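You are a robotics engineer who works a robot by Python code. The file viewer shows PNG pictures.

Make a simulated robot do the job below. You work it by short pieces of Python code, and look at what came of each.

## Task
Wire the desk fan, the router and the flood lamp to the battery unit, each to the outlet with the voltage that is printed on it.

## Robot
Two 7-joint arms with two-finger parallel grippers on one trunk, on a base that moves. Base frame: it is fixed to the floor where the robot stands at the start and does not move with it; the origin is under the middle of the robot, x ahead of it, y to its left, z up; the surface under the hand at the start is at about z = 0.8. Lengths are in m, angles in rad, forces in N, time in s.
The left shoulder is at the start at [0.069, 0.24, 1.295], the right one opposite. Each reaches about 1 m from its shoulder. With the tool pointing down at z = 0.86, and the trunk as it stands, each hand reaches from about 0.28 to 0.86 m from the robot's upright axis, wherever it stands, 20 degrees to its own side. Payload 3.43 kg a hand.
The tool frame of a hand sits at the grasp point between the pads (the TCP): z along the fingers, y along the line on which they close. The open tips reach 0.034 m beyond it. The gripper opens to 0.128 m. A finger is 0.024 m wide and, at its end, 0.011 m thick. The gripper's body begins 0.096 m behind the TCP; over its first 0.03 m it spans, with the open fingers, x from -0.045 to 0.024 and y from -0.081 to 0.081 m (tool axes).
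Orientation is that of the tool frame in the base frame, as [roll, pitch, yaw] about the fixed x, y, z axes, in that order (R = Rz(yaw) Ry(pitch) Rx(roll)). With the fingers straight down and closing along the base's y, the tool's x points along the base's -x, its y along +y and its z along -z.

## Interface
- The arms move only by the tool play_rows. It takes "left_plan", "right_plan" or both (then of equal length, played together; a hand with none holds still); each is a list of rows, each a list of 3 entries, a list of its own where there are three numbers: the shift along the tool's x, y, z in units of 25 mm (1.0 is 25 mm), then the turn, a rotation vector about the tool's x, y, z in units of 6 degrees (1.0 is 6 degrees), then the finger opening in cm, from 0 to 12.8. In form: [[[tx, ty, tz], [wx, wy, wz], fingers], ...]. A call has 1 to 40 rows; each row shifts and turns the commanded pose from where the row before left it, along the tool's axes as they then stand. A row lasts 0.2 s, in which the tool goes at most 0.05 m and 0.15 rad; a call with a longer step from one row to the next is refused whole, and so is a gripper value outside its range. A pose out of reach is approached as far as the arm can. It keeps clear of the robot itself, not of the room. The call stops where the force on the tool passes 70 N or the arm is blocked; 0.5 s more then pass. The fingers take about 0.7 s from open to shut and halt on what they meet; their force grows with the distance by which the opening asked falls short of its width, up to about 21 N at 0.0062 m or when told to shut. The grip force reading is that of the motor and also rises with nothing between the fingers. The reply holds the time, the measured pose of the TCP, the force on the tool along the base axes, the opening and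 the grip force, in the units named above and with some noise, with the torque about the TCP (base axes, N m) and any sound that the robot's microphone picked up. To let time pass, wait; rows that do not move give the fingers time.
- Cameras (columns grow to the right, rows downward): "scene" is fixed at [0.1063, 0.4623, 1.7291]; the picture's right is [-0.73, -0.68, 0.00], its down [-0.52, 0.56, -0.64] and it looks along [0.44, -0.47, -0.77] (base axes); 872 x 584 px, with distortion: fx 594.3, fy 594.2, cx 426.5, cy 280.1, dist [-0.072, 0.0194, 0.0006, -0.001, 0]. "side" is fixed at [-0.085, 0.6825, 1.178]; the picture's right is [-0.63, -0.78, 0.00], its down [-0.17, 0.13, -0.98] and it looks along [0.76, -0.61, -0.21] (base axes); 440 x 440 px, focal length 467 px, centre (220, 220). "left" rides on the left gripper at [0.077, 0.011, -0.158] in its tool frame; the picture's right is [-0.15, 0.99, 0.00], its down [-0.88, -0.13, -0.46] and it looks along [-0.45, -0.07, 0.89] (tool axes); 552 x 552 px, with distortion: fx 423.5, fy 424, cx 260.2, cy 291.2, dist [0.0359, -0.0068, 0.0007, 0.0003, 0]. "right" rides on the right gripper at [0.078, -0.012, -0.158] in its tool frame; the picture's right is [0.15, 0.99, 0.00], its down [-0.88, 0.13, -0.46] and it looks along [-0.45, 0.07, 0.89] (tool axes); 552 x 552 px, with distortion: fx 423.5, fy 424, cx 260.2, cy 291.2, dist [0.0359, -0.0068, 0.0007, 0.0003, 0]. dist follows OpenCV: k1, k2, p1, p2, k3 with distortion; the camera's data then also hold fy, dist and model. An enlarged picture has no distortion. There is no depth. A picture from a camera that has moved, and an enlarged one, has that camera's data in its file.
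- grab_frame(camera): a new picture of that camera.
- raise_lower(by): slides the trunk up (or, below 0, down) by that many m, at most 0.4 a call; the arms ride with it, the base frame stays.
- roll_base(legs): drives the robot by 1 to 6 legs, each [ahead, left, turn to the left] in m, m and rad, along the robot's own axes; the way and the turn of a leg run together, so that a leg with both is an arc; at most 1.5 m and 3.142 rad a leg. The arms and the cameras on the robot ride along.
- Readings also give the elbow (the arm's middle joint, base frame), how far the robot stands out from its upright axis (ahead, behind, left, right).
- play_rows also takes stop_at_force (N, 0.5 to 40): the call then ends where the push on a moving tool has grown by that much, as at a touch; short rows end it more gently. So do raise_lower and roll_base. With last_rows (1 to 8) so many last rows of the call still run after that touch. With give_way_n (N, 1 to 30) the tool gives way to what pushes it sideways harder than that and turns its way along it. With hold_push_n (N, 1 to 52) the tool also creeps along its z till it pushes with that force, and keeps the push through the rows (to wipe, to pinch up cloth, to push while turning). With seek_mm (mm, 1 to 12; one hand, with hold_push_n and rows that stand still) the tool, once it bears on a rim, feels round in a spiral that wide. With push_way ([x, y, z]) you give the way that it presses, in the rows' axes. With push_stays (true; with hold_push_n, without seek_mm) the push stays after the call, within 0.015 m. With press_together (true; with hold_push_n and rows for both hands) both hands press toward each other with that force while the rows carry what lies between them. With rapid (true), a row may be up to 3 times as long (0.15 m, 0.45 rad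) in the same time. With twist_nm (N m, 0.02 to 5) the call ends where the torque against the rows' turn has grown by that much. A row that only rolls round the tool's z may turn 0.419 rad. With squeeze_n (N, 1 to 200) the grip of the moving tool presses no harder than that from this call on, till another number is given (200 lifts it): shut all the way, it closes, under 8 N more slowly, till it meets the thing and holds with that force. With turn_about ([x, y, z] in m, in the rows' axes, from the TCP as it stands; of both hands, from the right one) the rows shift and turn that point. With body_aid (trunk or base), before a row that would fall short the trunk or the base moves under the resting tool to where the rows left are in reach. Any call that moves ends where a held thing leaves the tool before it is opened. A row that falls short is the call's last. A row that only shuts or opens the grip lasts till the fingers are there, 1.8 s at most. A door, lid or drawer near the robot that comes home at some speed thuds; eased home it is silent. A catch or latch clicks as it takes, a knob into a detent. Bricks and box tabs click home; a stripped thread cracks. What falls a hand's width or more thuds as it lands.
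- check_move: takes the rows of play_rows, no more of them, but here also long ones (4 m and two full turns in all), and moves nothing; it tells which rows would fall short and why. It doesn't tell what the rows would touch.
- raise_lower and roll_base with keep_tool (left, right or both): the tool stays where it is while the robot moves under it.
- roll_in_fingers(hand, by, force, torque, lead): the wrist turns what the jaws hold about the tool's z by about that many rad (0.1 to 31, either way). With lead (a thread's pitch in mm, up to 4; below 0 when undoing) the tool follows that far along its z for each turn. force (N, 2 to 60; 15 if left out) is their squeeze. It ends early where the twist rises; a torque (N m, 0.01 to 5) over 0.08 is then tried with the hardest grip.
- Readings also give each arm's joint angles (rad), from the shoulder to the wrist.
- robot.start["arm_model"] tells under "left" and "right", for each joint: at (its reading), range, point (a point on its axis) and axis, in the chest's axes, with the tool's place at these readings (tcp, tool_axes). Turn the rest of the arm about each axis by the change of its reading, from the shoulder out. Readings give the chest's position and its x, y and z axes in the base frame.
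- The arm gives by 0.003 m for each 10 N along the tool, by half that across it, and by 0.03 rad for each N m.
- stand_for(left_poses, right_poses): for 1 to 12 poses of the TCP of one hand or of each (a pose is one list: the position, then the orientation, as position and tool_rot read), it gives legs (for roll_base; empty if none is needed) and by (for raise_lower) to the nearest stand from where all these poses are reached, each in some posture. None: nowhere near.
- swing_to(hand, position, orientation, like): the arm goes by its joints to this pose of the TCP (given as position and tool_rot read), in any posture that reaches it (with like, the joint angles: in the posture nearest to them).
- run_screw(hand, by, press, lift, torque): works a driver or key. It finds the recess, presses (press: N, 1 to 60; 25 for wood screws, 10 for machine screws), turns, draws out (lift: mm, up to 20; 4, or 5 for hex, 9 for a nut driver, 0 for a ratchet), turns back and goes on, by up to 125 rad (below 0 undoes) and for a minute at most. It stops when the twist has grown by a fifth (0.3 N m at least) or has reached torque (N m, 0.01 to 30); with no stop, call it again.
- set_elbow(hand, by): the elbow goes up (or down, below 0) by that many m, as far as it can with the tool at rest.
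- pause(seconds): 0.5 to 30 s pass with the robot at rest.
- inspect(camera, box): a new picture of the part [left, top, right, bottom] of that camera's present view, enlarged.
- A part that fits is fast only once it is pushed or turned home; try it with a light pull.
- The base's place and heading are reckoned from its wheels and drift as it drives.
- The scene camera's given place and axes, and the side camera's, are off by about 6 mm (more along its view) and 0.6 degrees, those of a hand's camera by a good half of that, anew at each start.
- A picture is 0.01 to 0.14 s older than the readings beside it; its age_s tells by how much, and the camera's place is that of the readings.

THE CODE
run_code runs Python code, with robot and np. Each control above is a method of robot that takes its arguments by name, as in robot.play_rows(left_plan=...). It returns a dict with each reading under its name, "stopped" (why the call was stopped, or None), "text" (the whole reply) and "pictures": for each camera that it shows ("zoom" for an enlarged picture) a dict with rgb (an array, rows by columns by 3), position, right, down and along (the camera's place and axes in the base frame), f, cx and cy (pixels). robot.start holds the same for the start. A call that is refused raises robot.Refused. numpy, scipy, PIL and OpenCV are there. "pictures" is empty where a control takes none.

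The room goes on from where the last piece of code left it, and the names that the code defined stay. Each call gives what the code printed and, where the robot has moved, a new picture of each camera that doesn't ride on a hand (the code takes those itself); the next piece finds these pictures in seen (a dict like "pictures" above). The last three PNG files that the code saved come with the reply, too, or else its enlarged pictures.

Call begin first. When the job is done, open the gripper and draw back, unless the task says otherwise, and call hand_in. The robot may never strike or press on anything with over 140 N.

Request:
begin()

```text
The code runs in /workdir/runs/start0.
time_s: 0.0
left_position: [0.5345, 0.3463, 1.1716]
left_tool_rot: [-3.141, 0.001, -3.139]
left_ft_force: [0.2, -0.5, -0.4]
left_ft_torque: [0.01, 0.0, -0.03]
left_opening: 0.128
left_grasp_force: 0.1
left_joint angles: [1.541, 1.009, -1.22, 1.93, -1.466, 1.881, -2.204]
left_elbow: [0.3243, 0.5838, 1.2976]
right_position: [0.4917, -0.1614, 1.1797]
right_tool_rot: [-3.141, 0.002, 3.141]
right_ft_force: [0.0, 0.2, -0.2]
right_ft_torque: [0.03, 0.0, 0.04]
right_opening: 0.128
right_grasp_force: 0.0
right_joint angles: [1.672, 0.674, -1.351, 2.079, -1.36, 1.777, -1.707]
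right_elbow: [0.4217, -0.4798, 1.3362]
trunk travel left (down, up): [-0.775, 0.165]
robot x, y, heading: [-0.0019, -0.0013, 0.001]
stands out: [0.591, 0.3, 0.666, 0.558]
chest position: [-0.0058, -0.0012, 1.2954]
chest axes: [[1.0, 0.0002, 0.0031], [-0.0002, 1.0, 0.0006], [-0.0031, -0.0006, 1.0]]
at 0 s; pictures: scene, side
```

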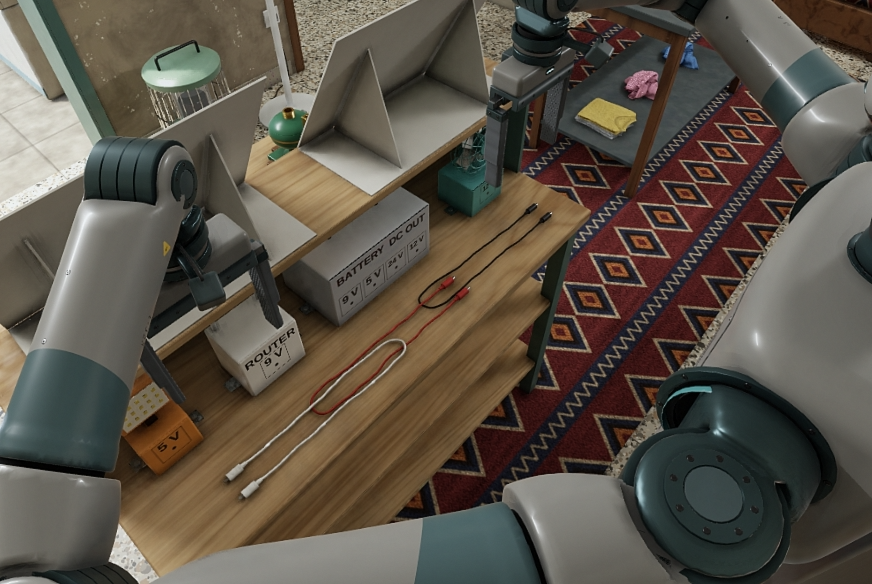

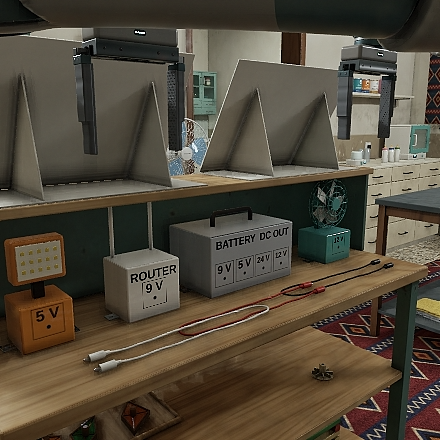

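```python
import numpy as np, cv2, json
from PIL import Image
print(robot.start.keys())
print({k:(v if k!='rgb' else v.shape) for k,v in robot.start['pictures']['scene'].items()})
print(robot.start['arm_model'])
def save(p,name): Image.fromarray(p['rgb']).save(name)
a=robot.grab_frame(camera='left'); save(a['pictures']['left'],'l.png')
b=robot.grab_frame(camera='right'); save(b['pictures']['right'],'r.png')
print(a['text'])
z=robot.inspect(camera='side',box=[0,160,440,400]); save(z['pictures']['zoom'],'z.png')
print(z['text']); print({k:(v if k!='rgb' else v.shape) for k,v in z['pictures']['zoom'].items()})
```

```text
dict_keys(['stopped', 'text', 'time_s', 'left_position', 'left_tool_rot', 'left_ft_force', 'left_ft_torque', 'left_opening', 'left_grasp_force', 'left_joint angles', 'left_elbow', 'right_position', 'right_tool_rot', 'right_ft_force', 'right_ft_torque', 'right_opening', 'right_grasp_force', 'right_joint angles', 'right_elbow', 'trunk travel left (down, up)', 'robot x, y, heading', 'stands out', 'chest position', 'chest axes', 'pictures', 'arm_model'])
{'position': array([0.1063, 0.4623, 1.7291]), 'right': array([-0.7315, -0.6818,  0.    ]), 'down': array([-0.5231,  0.5612, -0.6414]), 'along': array([ 0.4373, -0.4692, -0.7672]), 'f': 594.3, 'cx': 426.5, 'cy': 280.1, 'fy': 594.2, 'dist': array([-0.072 ,  0.0194,  0.0006, -0.001 ,  0.    ]), 'model': 'radial', 'age_s': 0.065, 'rgb': (584, 872, 3)}
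{'left': {'at': [1.54078, 1.00793, -1.22051, 1.93086, -1.46643, 1.88077, -2.20383], 'range': [[-1.15192, 2.96706], [-0.40143, 2.56563], [-2.56563, 2.56563], [0.03491, 2.51327], [-2.86234, 2.86234], [-2.00713, 2.00713], [-3.00197, 3.00197]], 'point': [[0.0741, 0.1641, -0.0009], [0.0741, 0.2403, -0.001], [0.1426, 0.3489, -0.0033], [0.3288, 0.5862, 0.0015], [0.4153, 0.5237, 0.0373], [0.5448, 0.3482, 0.1066], [0.5445, 0.3481, 0.0516]], 'axis': [[0.0, -1.0, 0.0006], [0.0332, 0.0006, 0.9994], [-0.5333, -0.8457, 0.0183], [0.2589, -0.1837, -0.9483], [-0.5658, 0.7669, -0.3031], [0.8056, 0.5925, -0.0047], [0.0051, 0.0011, 1.0]], 'slides': [False, False, False, False, False, False, False], 'tcp': [0.5436, 0.3479, -0.1294], 'tool_axes': [[-1.0, -0.0011, 0.0051], [-0.0011, 1.0, -0.0011], [-0.0051, -0.0011, -1.0]]}, 'right': {'at': [1.6715, 0.67387, -1.35088, 2.07799, -1.35891, 1.77762, -1.70641], 'range': [[-1.15192, 2.96706], [-0.40143, 2.56563], [-2.56563, 2.56563], [0.03491, 2.51327], [-2.86234, 2.86234], [-2.00713, 2.00713], [-3.00197, 3.00197]], 'point': [[0.0741, -0.1625, -0.0007], [0.0741, -0.2386, -0.0007], [0.174, -0.3188, 0.0091], [0.4263, -0.481, 0.0411], [0.4722, -0.3823, 0.0697], [0.5027, -0.1603, 0.1164], [0.5024, -0.1603, 0.0614]], 'axis': [[0.0, -1.0, 0.0006], [0.0975, -0.0006, -0.9952], [0.7777, -0.6239, 0.0766], [-0.2306, -0.1699, 0.9581], [0.1334, 0.9698, 0.2041], [-0.9908, 0.1352, 0.005], [-0.0051, -0.0005, -1.0]], 'slides': [False, False, False, False, False, False, False], 'tcp': [0.5015, -0.1604, -0.1196], 'tool_axes': [[-1.0, 0.0, 0.0051], [0.0, 1.0, -0.0005], [-0.0051, -0.0005, -1.0]]}}
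taken
1.00 times; it has an f, cx and cy of its own
{'position': array([-0.085 ,  0.6825,  1.178 ]), 'right': array([-0.6258, -0.7799,  0.    ]), 'down': array([-0.1656,  0.1329, -0.9772]), 'along': array([ 0.7622, -0.6116, -0.2123]), 'f': 466.8, 'cx': 220.0, 'cy': 220.0, 'age_s': 0.056, 'rgb': (440, 440, 3)}
at 0 s; pictures: l.png, r.png, z.png
```

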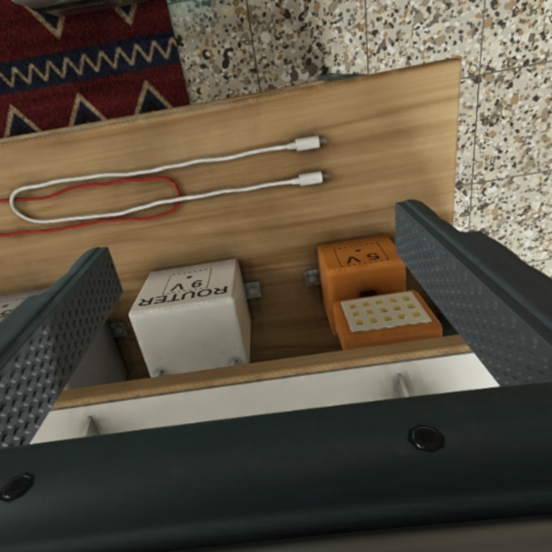

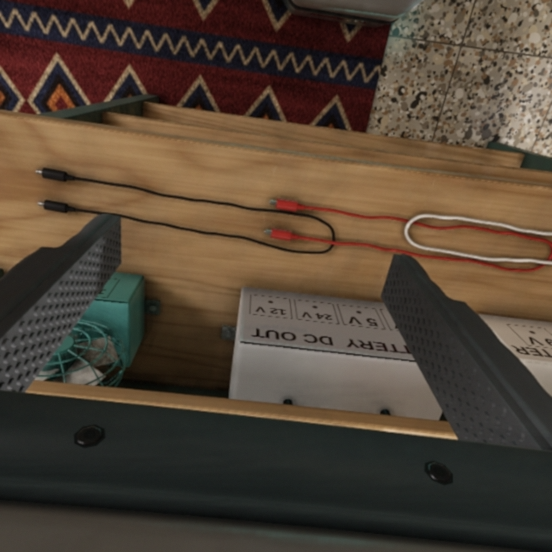

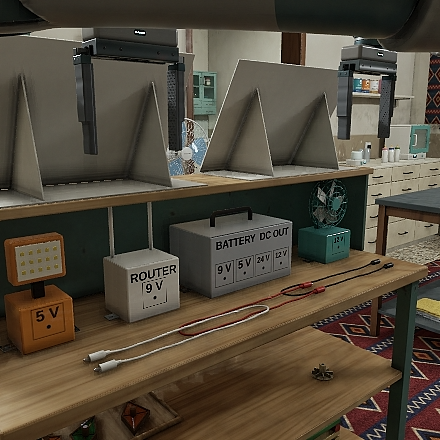

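```python
z=robot.inspect(camera='side',box=[190,190,370,310]); save(z['pictures']['zoom'],'z1.png');print(z['text'])
z=robot.inspect(camera='scene',box=[300,130,580,340]); save(z['pictures']['zoom'],'z2.png')
z=robot.inspect(camera='scene',box=[110,300,400,520]); save(z['pictures']['zoom'],'z3.png')
print(z['text']); print({k:(v if k!='rgb' else v.shape) for k,v in z['pictures']['zoom'].items()})
```

```text
2.44 times; it has an f, cx and cy of its own
2.57 times; it has an f, cx and cy of its own
{'position': array([0.1063, 0.4623, 1.7291]), 'right': array([-0.7315, -0.6818,  0.    ]), 'down': array([-0.5231,  0.5612, -0.6414]), 'along': array([ 0.4373, -0.4692, -0.7672]), 'f': 1529.0, 'cx': 888.6, 'cy': -51.2, 'age_s': 0.065, 'rgb': (583, 872, 3)}
at 0 s; pictures: z1.png, z2.png, z3.png
```

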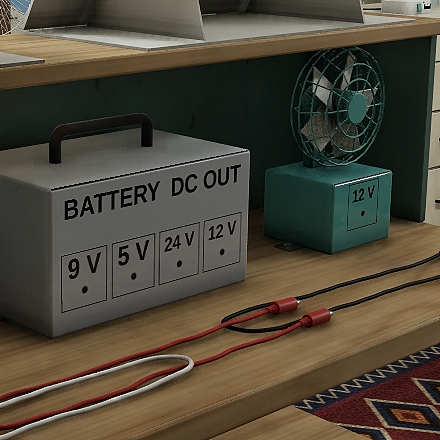

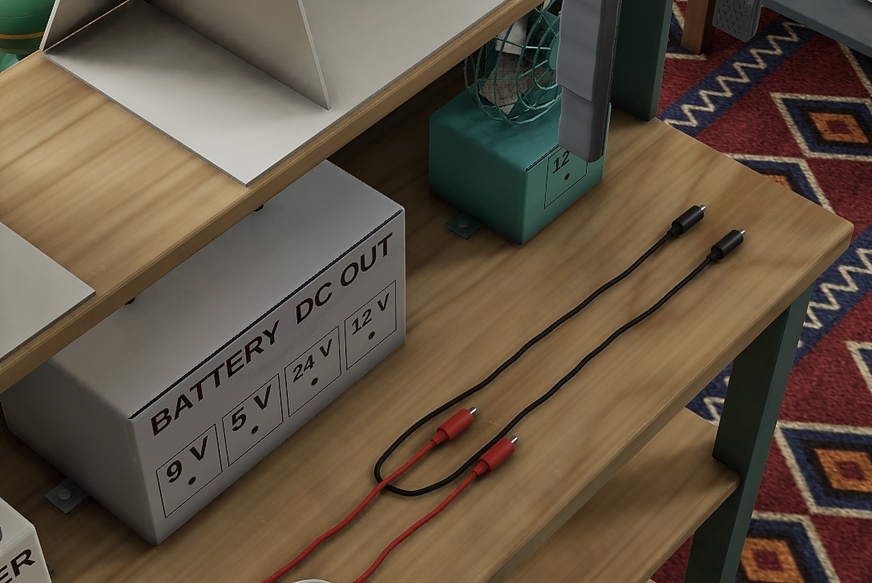

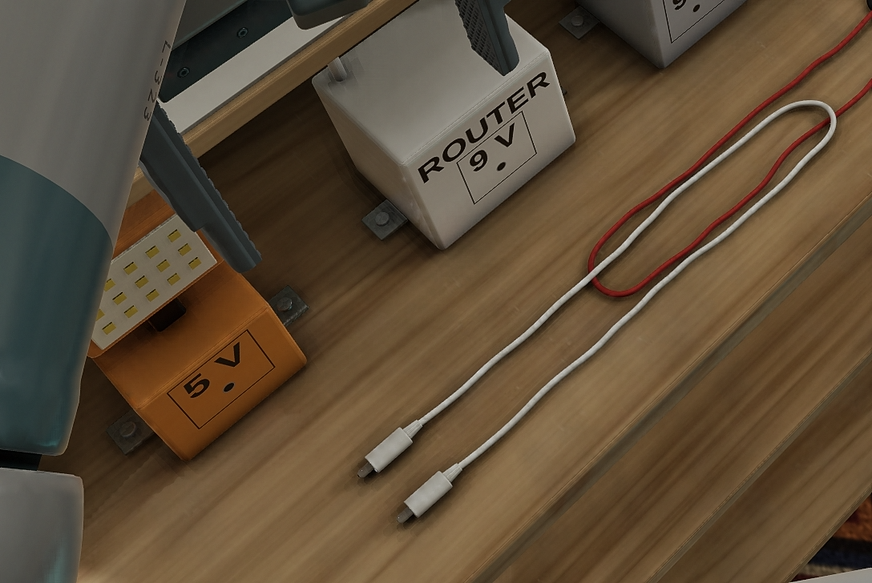

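```python
from scipy.spatial.transform import Rotation as Rot
def ray(p,u,v):
    f=p['f']; fy=p.get('fy',f)
    if 'dist' in p and p['dist'] is not None:
        K=np.array([[f,0,p['cx']],[0,fy,p['cy']],[0,0,1.]])
        x,y=cv2.undistortPoints(np.array([[[u,v]]],float),K,np.array(p['dist'],float))[0,0]
    else: x,y=(u-p['cx'])/f,(v-p['cy'])/fy
    d=np.array(p['along'])+x*np.array(p['right'])+y*np.array(p['down'])
    return np.array(p['position'],float),d/np.linalg.norm(d)
def proj(p,X):
    X=np.array(X,float)-p['position']; x=X@p['right']/(X@p['along']); y=X@p['down']/(X@p['along'])
    if 'dist' in p and p['dist'] is not None:
        k1,k2,p1,p2,k3=p['dist']; r2=x*x+y*y; s=1+k1*r2+k2*r2*r2+k3*r2**3
        x,y=x*s+2*p1*x*y+p2*(r2+2*x*x), y*s+p1*(r2+2*y*y)+2*p2*x*y
    return np.array([p['f']*x+p['cx'],p.get('fy',p['f'])*y+p['cy']])
def onz(p,u,v,z):
    o,d=ray(p,u,v); return o+d*(z-o[2])/d[2]
def onplane(p,u,v,P,n):
    o,d=ray(p,u,v); return o+d*((np.array(P)-o)@n)/(d@n)
def tri(rs):
    A=np.zeros((3,3));b=np.zeros(3)
    for o,d in rs:
        M=np.eye(3)-np.outer(d,d);A+=M;b+=M@o
    X=np.linalg.solve(A,b)
    return X,[float(np.linalg.norm(np.cross(X-o,d))) for o,d in rs]
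np.set_printoptions(precision=4,suppress=True,linewidth=150)
S=robot.start['pictures']['scene']; D=robot.start['pictures']['side']; L0=a['pictures']['left']; R0=b['pictures']['right']
z1=robot.inspect(camera='side',box=[190,190,370,310])['pictures']['zoom']
z2=robot.inspect(camera='scene',box=[300,130,580,340])['pictures']['zoom']
z3=z['pictures']['zoom']
for n,(p,q) in {'9':((85,289),(192,481)),'5':((134,276),(255,429)),'24':((180,264),(315,381)),'12':((222,252),(372,335)),'fan':((362,213),(566,177)),'batL':((53,337),(158,545)),'batR':((246,279),(406,343)),'batTR':((249,150),(404,208)),'redA':((284,306),(456,425)),'redB':((317,318),(496,456))}.items():
    print(n,*tri([ray(z1,*p),ray(z2,*q)]))
for n,(p,q) in {'router':((154,298),(501,167)),'lamp':((48,327),(229,387)),'whA':((98,356),(389,451)),'whB':((108,366),(428,495))}.items():
    print(n,*tri([ray(D,*p),ray(z3,*q)]))
print('whA',*tri([ray(L0,311,179),ray(z3,389,451)]));print('whB',*tri([ray(L0,307,144),ray(z3,428,495)]))
print('blkA',*tri([ray(R0,56,206),ray(z2,688,220)]));print('blkB',*tri([ray(R0,54,175),ray(z2,728,244)]))
print('redA',*tri([ray(R0,281,235),ray(z2,456,425)]));print('redB',*tri([ray(R0,286,205),ray(z2,496,456)]))
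print('shelf',*tri([ray(D,200,172),ray(S,373,195)]))
for p in [(589,211),(528,174),(160,574),(119,520)]: print(onz(S,*p,0.8))
```

```text
9 [0.6854 0.0506 0.8278] [6.254671582238751e-05, 6.254671582243924e-05]
5 [ 0.6884 -0.0125  0.8262] [9.71171115564205e-05, 9.711711155631482e-05]
24 [ 0.69   -0.0748  0.825 ] [0.0001083594506430223, 0.00010835945064315857]
12 [ 0.6915 -0.1364  0.8248] [0.0005879665524409362, 0.0005879665524410081]
fan [ 0.6978 -0.3742  0.8233] [0.0007985283727284368, 0.0007985283727285164]
batL [0.6848 0.0883 0.7906] [1.3092286867975395e-05, 1.3092286868037313e-05]
batR [ 0.6898 -0.1722  0.7886] [0.0007311697045643752, 0.0007311697045642072]
batTR [ 0.6946 -0.175   0.9258] [0.00040400298640234624, 0.0004040029864021813]
redA [ 0.6048 -0.1345  0.7918] [0.0010953153774843627, 0.0010953153774843848]
redB [ 0.5631 -0.1325  0.7923] [0.0006079438939285234, 0.0006079438939285398]
router [0.6817 0.2357 0.8279] [0.00041519366674687457, 0.0004151936667471526]
lamp [0.676  0.4486 0.8304] [0.00024346924202537208, 0.0002434692420253346]
whA [0.5854 0.402  0.7989] [0.0014025785020926995, 0.001402578502092742]
whB [0.5455 0.4026 0.7988] [0.0006363182522762465, 0.0006363182522763542]
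whA [0.5794 0.4029 0.8108] [0.001256438953028346, 0.0012564389530283996]
whB [0.5388 0.4023 0.812 ] [0.0018685708981685373, 0.0018685708981685055]
blkA [ 0.593  -0.3992  0.8257] [0.001132978494496932, 0.0011329784944970217]
blkB [ 0.5552 -0.4     0.8237] [0.002006864721497814, 0.002006864721498063]
redA [ 0.5926 -0.1203  0.8152] [0.001042714251127512, 0.0010427142511274727]
redB [ 0.554  -0.1204  0.8118] [0.0008263885252010557, 0.0008263885252011413]
shelf [0.7005 0.035  1.0694] [0.05721297372310599, 0.0572129737231061]
[ 0.5052 -0.508   0.8   ]
[ 0.6842 -0.5165  0.8   ]
[0.5383 0.5732 0.8   ]
[0.654  0.5755 0.8   ]
at 0 s; pictures: 008_zoom.png, 009_zoom.png
```

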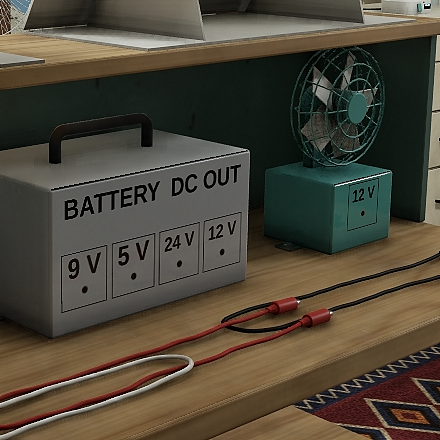

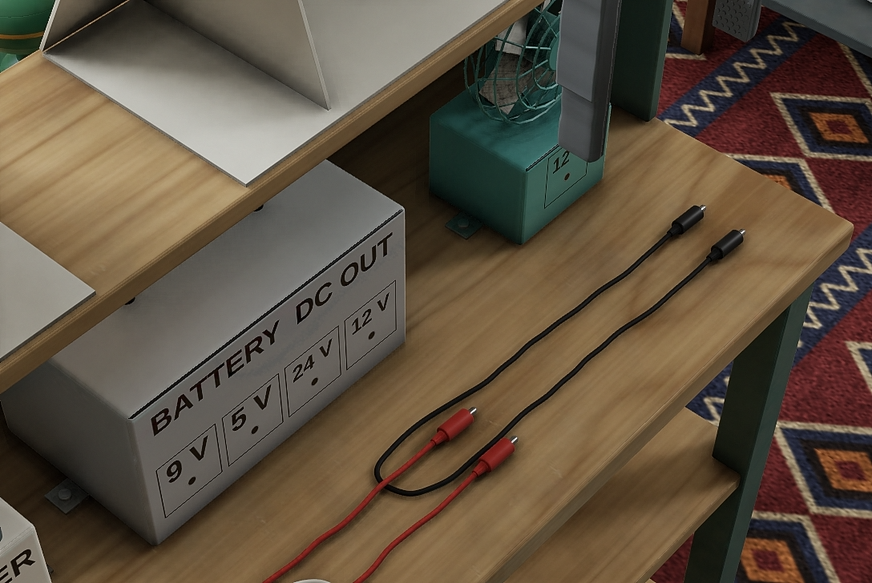

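```python
def plane(p,a,b):
    o,d1=ray(p,*a);_,d2=ray(p,*b);n=np.cross(d1,d2);return o,n/np.linalg.norm(n)
o,n=plane(D,(0,208),(372,166))
for uv in [(330,226),(400,176),(470,125),(250,285)]:
    print(onplane(S,*uv,o,n))
print('left cam shelf', [onz(L0,*uv,1.03) for uv in [(60,392),(460,336)]], [onz(R0,*uv,1.03) for uv in [(35,382),(445,422)]])
z=robot.inspect(camera='left',box=[260,110,360,210]); save(z['pictures']['zoom'],'z1.png')
z=robot.inspect(camera='scene',box=[400,250,500,320]); save(z['pictures']['zoom'],'z2.png')
z=robot.inspect(camera='scene',box=[200,445,300,515]); save(z['pictures']['zoom'],'z3.png')
```

```text
[0.6915 0.0656 1.0426]
[ 0.6958 -0.1014  1.0424]
[ 0.7042 -0.3033  1.0416]
[0.6847 0.2306 1.0432]
left cam shelf [array([0.683 , 0.1437, 1.03  ]), array([0.6745, 0.4935, 1.03  ])] [array([ 0.6902, -0.3386,  1.03  ]), array([0.6825, 0.0442, 1.03  ])]
at 0 s; pictures: z1.png, z2.png, z3.png
```

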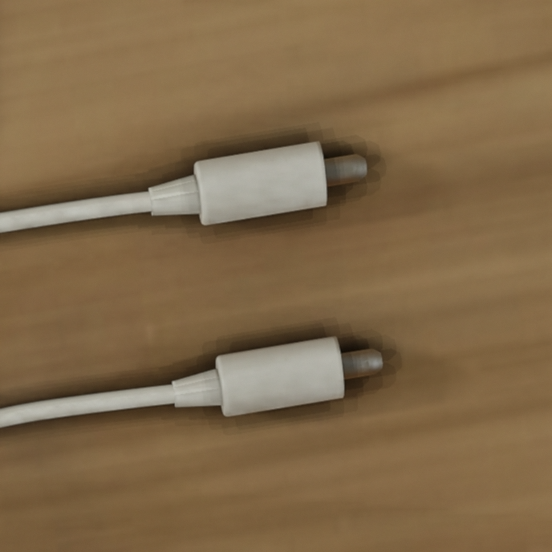

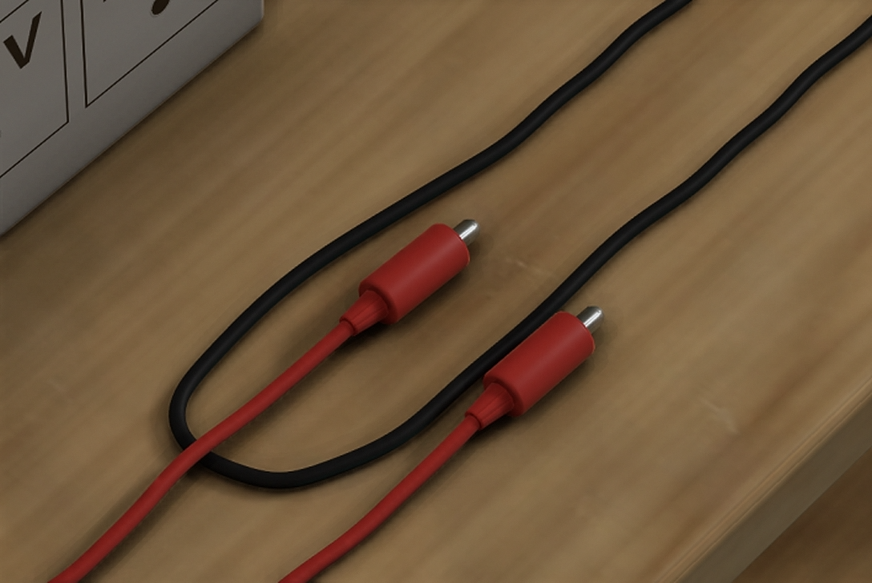

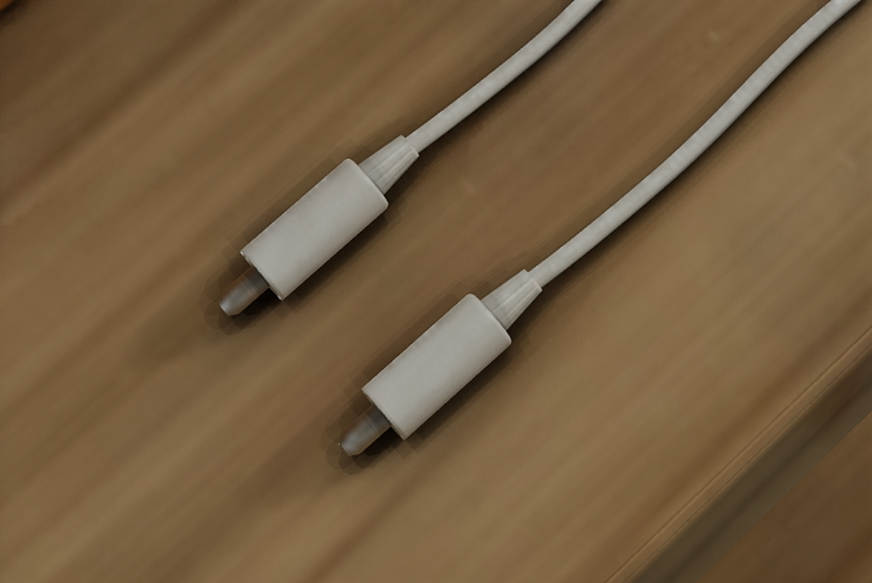

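```python
def Rt(yaw,tilt):
    ps,th=np.radians(yaw),np.radians(tilt)
    z=np.array([np.sin(th)*np.cos(ps),np.sin(th)*np.sin(ps),-np.cos(th)]);y=np.array([-np.sin(ps),np.cos(ps),0])
    return np.column_stack([np.cross(y,z),y,z])
st={'r':robot.start}
op={'left':12.8,'right':12.8}
def pose(h,r=None):
    r=r or st['r']; return np.array(r[h+'_position'],float),Rot.from_euler('xyz',r[h+'_tool_rot']).as_matrix()
def mkrows(p0,R0_,p1,R1,o,vs=0.03,ws=0.11,nmin=1):
    rv=Rot.from_matrix(R0_.T@R1).as_rotvec()
    n=max(nmin,int(np.ceil(np.linalg.norm(p1-p0)/vs)),int(np.ceil(np.linalg.norm(rv)/ws)))
    rows=[];R=R0_.copy()
    for i in range(n):
        rows.append([list(map(float,R.T@(p1-p0)/n/0.025)),list(map(float,rv/n/np.radians(6))),float(o)])
        R=R@Rot.from_rotvec(rv/n).as_matrix()
    return rows
def yt(R):
    y=R[:,1]; yaw=np.degrees(np.arctan2(-y[0],y[1])); f=np.array([np.cos(np.radians(yaw)),np.sin(np.radians(yaw)),0])
    return np.round([yaw,np.degrees(np.arctan2(R[:,2]@f,-R[2,2])),np.degrees(np.arcsin(y[2]))],2)
def show(h,r=None):
    r=r or st['r'];p,R=pose(h,r)
    print(h,'p',p,'ytr',yt(R),'F',r[h+'_ft_force'],'T',r[h+'_ft_torque'],'op',r[h+'_opening'],r[h+'_grasp_force'],'stop',r['stopped'])
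def play(h,rows,quiet=False,**k):
    r=robot.play_rows(**{h+'_plan':rows},**k); st['r']=r; op[h]=rows[-1][2]
    if not quiet: show(h)
    return r
def go(h,p=None,R=None,o=None,vs=0.03,ws=0.11,nmin=1,quiet=False,**k):
    p0,R0_=pose(h); p=p0 if p is None else np.array(p,float); R=R0_ if R is None else R; o=op[h] if o is None else o
    return play(h,mkrows(p0,R0_,p,R,o,vs,ws,nmin),quiet,**k)
def chk(h,wps):
    p0,R0_=pose(h);rows=[]
    for p,R in wps:
        p=np.array(p,float);rows+=mkrows(p0,R0_,p,R,op[h],0.15,0.5);p0,R0_=p,R
    r=robot.check_move(**{h+'_plan':rows});print(len(rows),r['text']);return r
def grab(h,name=None):
    p=robot.grab_frame(camera=h)['pictures'][h]
    if name: save(p,name)
    return p
def zoom(c,box,name=None):
    p=robot.inspect(camera=c,box=[int(v) for v in box])['pictures']['zoom']
    if name: save(p,name)
    return p
chk('right',[((0.54,-0.30,0.95),Rt(0,25)),((0.56,-0.39,0.95),Rt(-90,25)),((0.595,-0.39,0.837),Rt(-90,25)),((0.595,-0.39,0.9),Rt(-90,25)),((0.6,-0.374,0.87),Rt(0,25)),((0.67,-0.374,0.87),Rt(0,25)),((0.6,-0.136,0.87),Rt(0,25)),((0.67,-0.136,0.87),Rt(0,25))])
chk('left',[((0.54,0.35,0.95),Rt(0,25)),((0.56,0.39,0.95),Rt(90,25)),((0.58,0.39,0.837),Rt(90,25)),((0.58,0.39,0.9),Rt(90,25)),((0.6,0.449,0.87),Rt(0,25)),((0.66,0.449,0.87),Rt(0,25)),((0.6,0,0.87),Rt(0,25)),((0.66,0,0.87),Rt(0,25))])
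zoom('side',[50,20,210,180],'z1.png');zoom('side',[290,10,440,160],'z2.png');zoom('scene',[420,0,700,210],'z3.png')
```

```text
16 every row is in reach
18 every row is in reach
at 0 s; pictures: scene, side, z1.png, z2.png, z3.png
```

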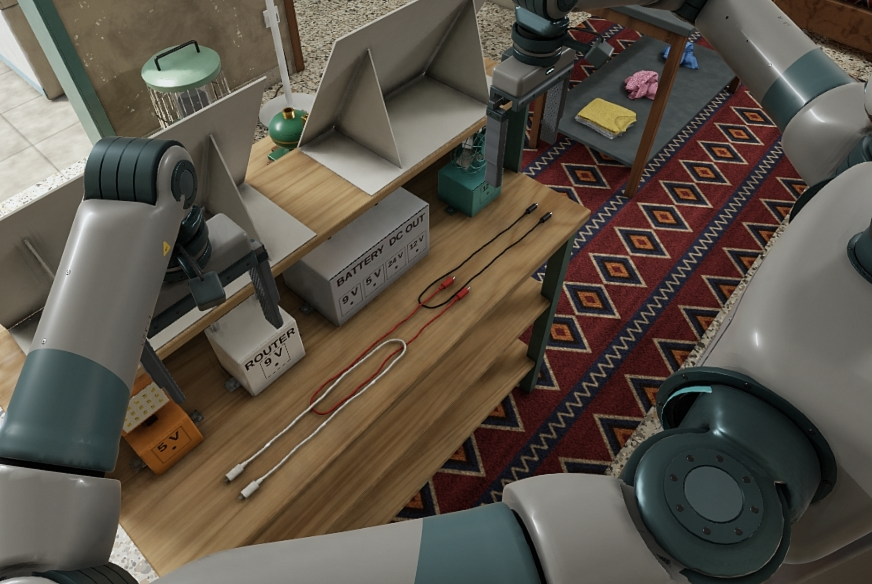

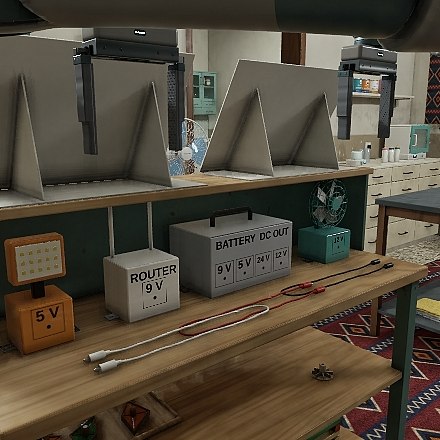

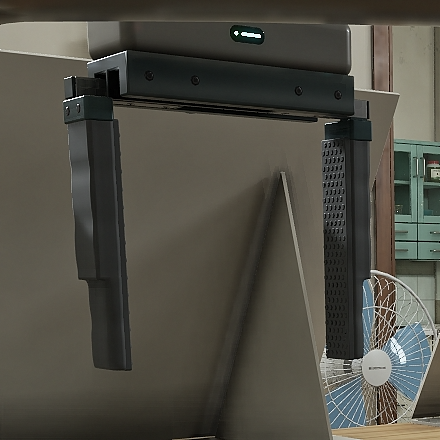

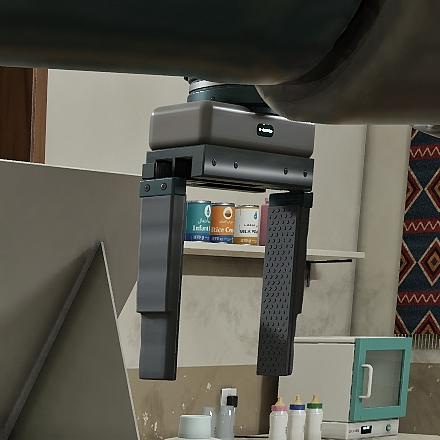

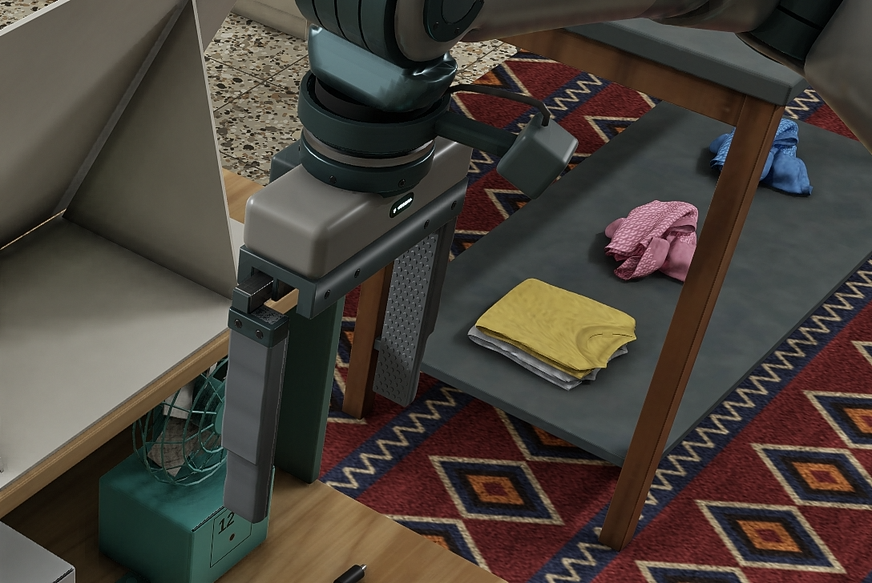

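```python
views=[]
def look(h,name=None):
    r=robot.grab_frame(camera=h); p=r['pictures'][h]; P,R=pose(h); p['tcp']=P;p['R']=R;p['h']=h
    if name: save(p,name)
    views.append(p); return p
go('right',(0.52,-0.30,1.0),Rt(0,25),o=4)
go('right',(0.58,-0.34,0.92),Rt(0,25))
v0=look('right','a.png')
go('right',(0.58,-0.20,0.92),Rt(0,25))
v1=look('right','b.png')
go('right',(0.58,-0.06,0.92),Rt(0,25))
v2=look('right','c.png')
print(st['r']['text'])
print(v2['R'].T@(v2['position']-v2['tcp']),v2['R'].T@v2['along'],v2['R'].T@v2['right'])
```

```text
right p [ 0.5225 -0.299   0.998 ] ytr [-0.05 24.64  0.08] F [0.5, 0.1, 0.2] T [0.0, 0.0, 0.01] op 0.0404 0.1 stop None
right p [ 0.5808 -0.3414  0.919 ] ytr [ 0.1  25.15  0.29] F [0.5, 0.2, -0.7] T [-0.02, 0.02, 0.0] op 0.0404 0.0 stop None
right p [ 0.5814 -0.1978  0.9212] ytr [-0.17 24.92 -0.29] F [-1.3, 0.7, -0.4] T [0.0, 0.02, -0.02] op 0.0404 0.2 stop None
right p [ 0.5778 -0.0602  0.921 ] ytr [ 0.24 25.38  0.19] F [-0.2, 0.1, 0.0] T [-0.02, 0.01, -0.04] op 0.0404 0.0 stop None
time_s: 7.5
left_position: [0.5343, 0.3465, 1.1714]
left_tool_rot: [3.14, 0.001, -3.139]
left_ft_force: [0.5, 0.5, -0.3]
left_ft_torque: [0.0, 0.0, -0.02]
left_opening: 0.128
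left_grasp_force: 0.1
left_joint angles: [1.545, 1.007, -1.218, 1.93, -1.464, 1.885, -2.203]
left_elbow: [0.3225, 0.5872, 1.296]
right_position: [0.5778, -0.0602, 0.921]
right_tool_rot: [3.138, 0.443, -3.139]
right_ft_force: [-0.2, 0.1, 0.0]
right_ft_torque: [-0.02, 0.01, -0.04]
right_opening: 0.0404
right_grasp_force: 0.0
right_joint angles: [1.199, 0.449, -1.573, 1.993, -2.382, 1.548, -1.592]
right_elbow: [0.4401, -0.3963, 1.1447]
right joints allow a turn about the tool's z of: [5.236, -2.094]
trunk travel left (down, up): [-0.775, 0.165]
robot x, y, heading: [-0.0022, -0.0012, 0.001]
stands out: [0.605, 0.3, 0.666, 0.459]
chest position: [-0.0048, 0.0005, 1.2943]
chest axes: [[1.0, 0.0003, 0.003], [-0.0003, 1.0, 0.0007], [-0.003, -0.0007, 1.0]]
[ 0.0783 -0.0125 -0.1568] [-0.4497  0.0664  0.8907] [0.1481 0.989  0.001 ]
at 8 s; pictures: scene, side, a.png, b.png, c.png
```

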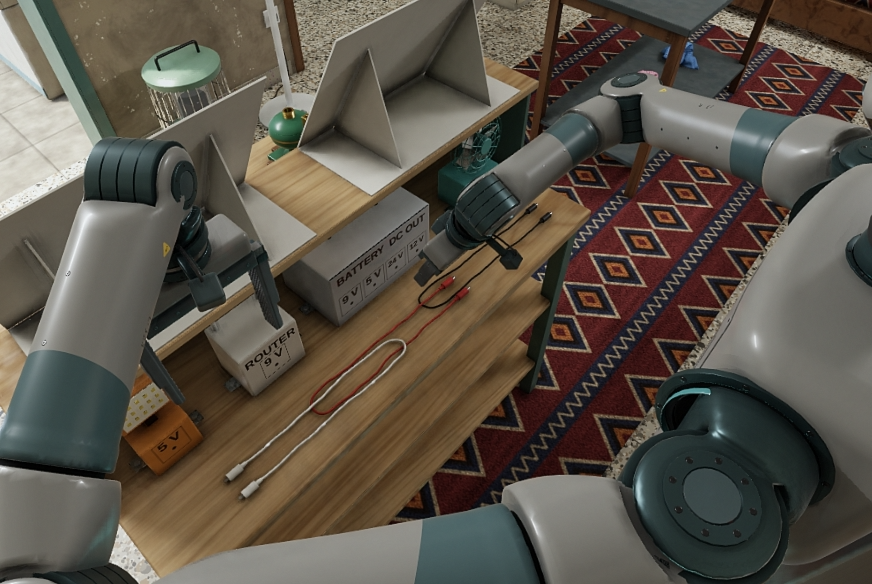

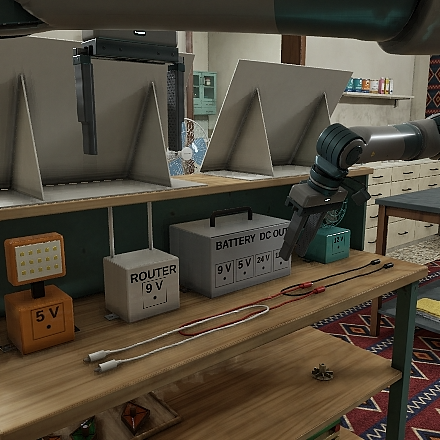

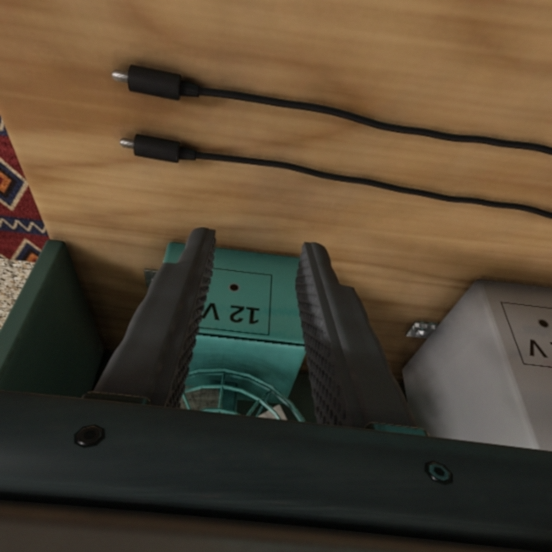

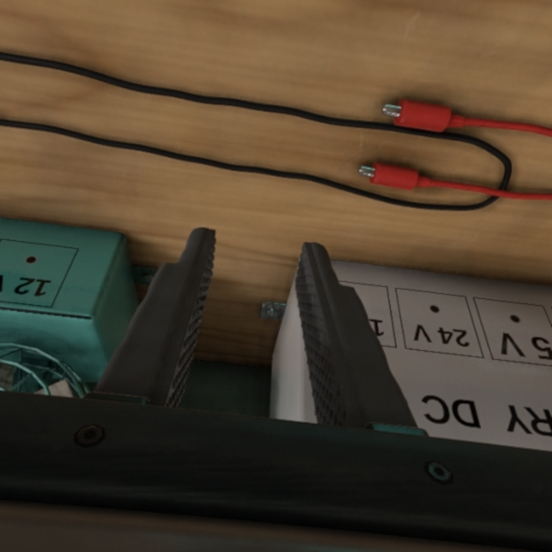

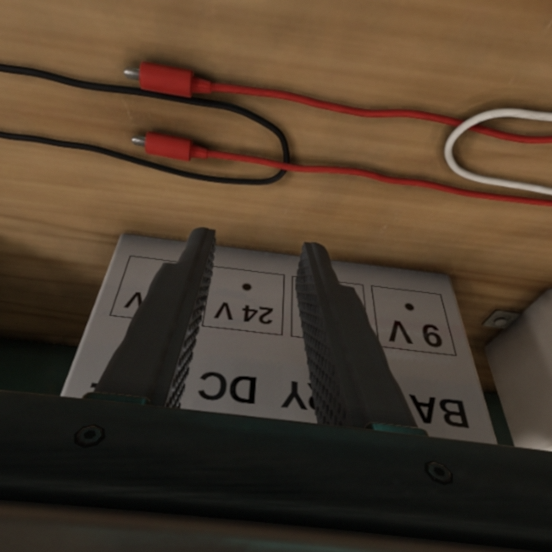

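```python
for i in range(5):
    r=robot.pause(seconds=0.5); st['r']=r; show('right')
    p=grab('right'); print('   cam',p['position'],p['along'])
for i in range(3):
    p=grab('right'); print('   cam',p['position'],p['along'])
for i in range(3):
    play('right',[[[0,0,0],[0,0,0],4]])
```

```text
right p [ 0.5766 -0.0594  0.9202] ytr [ 0.38 25.38  0.24] F [0.5, 0.0, 0.2] T [0.01, -0.01, -0.04] op 0.0404 0.1 stop None
   cam [ 0.4398 -0.0732  1.029 ] [ 0.7879  0.0732 -0.6115]
right p [ 0.577  -0.0597  0.9203] ytr [ 0.38 25.38  0.24] F [0.2, 0.2, -0.4] T [0.01, 0.01, 0.0] op 0.0404 0.1 stop None
   cam [ 0.4414 -0.0736  1.0289] [ 0.788   0.0727 -0.6114]
right p [ 0.5771 -0.0598  0.9204] ytr [ 0.38 25.38  0.24] F [0.0, 0.6, -0.5] T [-0.01, -0.03, 0.0] op 0.0404 0.0 stop None
   cam [ 0.4415 -0.0737  1.029 ] [ 0.7881  0.0725 -0.6113]
right p [ 0.5771 -0.0598  0.9204] ytr [ 0.38 25.38  0.24] F [-0.5, 1.0, -0.1] T [-0.01, -0.02, 0.02] op 0.0404 0.1 stop None
   cam [ 0.4415 -0.0737  1.029 ] [ 0.7881  0.0725 -0.6112]
right p [ 0.5771 -0.0598  0.9204] ytr [ 0.38 25.38  0.24] F [-0.2, 0.2, -0.1] T [0.02, 0.01, -0.02] op 0.0404 0.1 stop None
   cam [ 0.4415 -0.0736  1.029 ] [ 0.7881  0.0725 -0.6113]
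   cam [ 0.4415 -0.0736  1.029 ] [ 0.7881  0.0725 -0.6113]
   cam [ 0.4415 -0.0736  1.029 ] [ 0.7881  0.0725 -0.6113]
   cam [ 0.4415 -0.0736  1.029 ] [ 0.7881  0.0725 -0.6113]
right p [ 0.5771 -0.0599  0.9203] ytr [ 0.38 25.38  0.24] F [-0.5, 0.5, 1.8] T [0.0, -0.02, -0.02] op 0.0404 0.1 stop None
right p [ 0.5783 -0.0601  0.92  ] ytr [ 0.38 25.38  0.24] F [-0.3, 0.7, -0.1] T [0.0, -0.03, -0.02] op 0.0404 0.1 stop None
right p [ 0.5788 -0.0602  0.9203] ytr [ 0.38 25.38  0.24] F [0.4, 0.0, 0.9] T [-0.03, 0.01, -0.02] op 0.0404 0.0 stop None
at 11 s; pictures: scene, side
```

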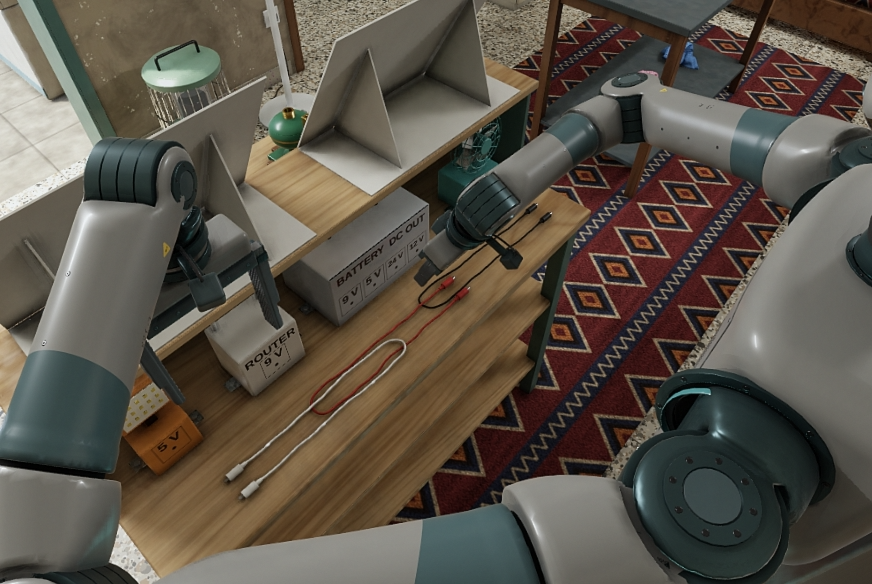

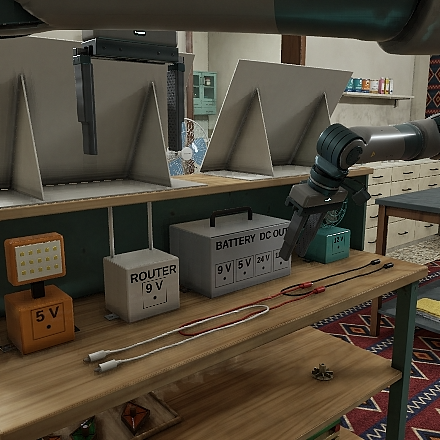

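```python
def settle(h,t=1.2,quiet=True):
    st['r']=robot.pause(seconds=t)
    if not quiet: show(h)
views=[]
plan=[((0.58,-0.04,0.92),0,25),((0.55,-0.02,0.93),-35,25),((0.56,-0.10,0.90),30,35),((0.60,-0.08,0.88),0,45),((0.55,-0.25,0.96),0,25),((0.57,-0.40,0.92),25,25),((0.60,-0.37,0.89),0,35),((0.56,-0.32,0.92),-40,25)]
for P,y,t in plan:
    go('right',P,Rt(y,t),o=11); settle('right'); look('right')
def sheet(ims,name,cols=4,s=1.0):
    ims=[cv2.resize(i,None,fx=s,fy=s,interpolation=cv2.INTER_AREA) if s!=1 else i for i in ims]
    while len(ims)%cols: ims.append(np.zeros_like(ims[0]))
    Image.fromarray(np.vstack([np.hstack(ims[i:i+cols]) for i in range(0,len(ims),cols)])).save(name)
sheet([v['rgb'] for v in views[:4]],'a.png',2);sheet([v['rgb'] for v in views[4:]],'b.png',2)
```

```text
right p [ 0.5794 -0.0402  0.9195] ytr [ 0.05 24.87 -0.34] F [-0.5, 0.3, -0.3] T [0.01, 0.0, 0.0] op 0.1098 0.0 stop None
right p [ 0.5492 -0.0197  0.9303] ytr [-34.98  24.98   0.13] F [0.2, 0.7, -0.3] T [0.0, -0.01, 0.01] op 0.1098 0.0 stop None
right p [ 0.5573 -0.1021  0.9009] ytr [29.68 35.01 -0.22] F [-0.5, -0.4, -0.4] T [0.0, -0.01, 0.0] op 0.1098 0.0 stop None
right p [ 0.6018 -0.0811  0.8806] ytr [ 0.04 44.86  0.19] F [0.1, 0.5, -0.2] T [0.0, 0.03, -0.04] op 0.1098 0.1 stop None
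right p [ 0.5475 -0.2491  0.9607] ytr [ 0.02 24.92  0.24] F [-0.7, 0.3, -0.4] T [0.01, 0.01, -0.01] op 0.1098 0.1 stop None
right p [ 0.5737 -0.4011  0.9182] ytr [25.21 24.92  0.29] F [-0.1, -0.1, -0.4] T [0.0, -0.01, -0.01] op 0.1098 0.0 stop None
right p [ 0.5972 -0.3709  0.8905] ytr [-0.32 35.07 -0.07] F [0.1, -0.6, 0.7] T [0.01, 0.01, 0.02] op 0.1098 0.0 stop None
right p [ 0.5616 -0.3197  0.9206] ytr [-39.73  24.87   0.13] F [-0.2, 0.6, 1.2] T [0.0, 0.01, 0.02] op 0.1098 0.1 stop None
at 36 s; pictures: scene, side, a.png, b.png
```

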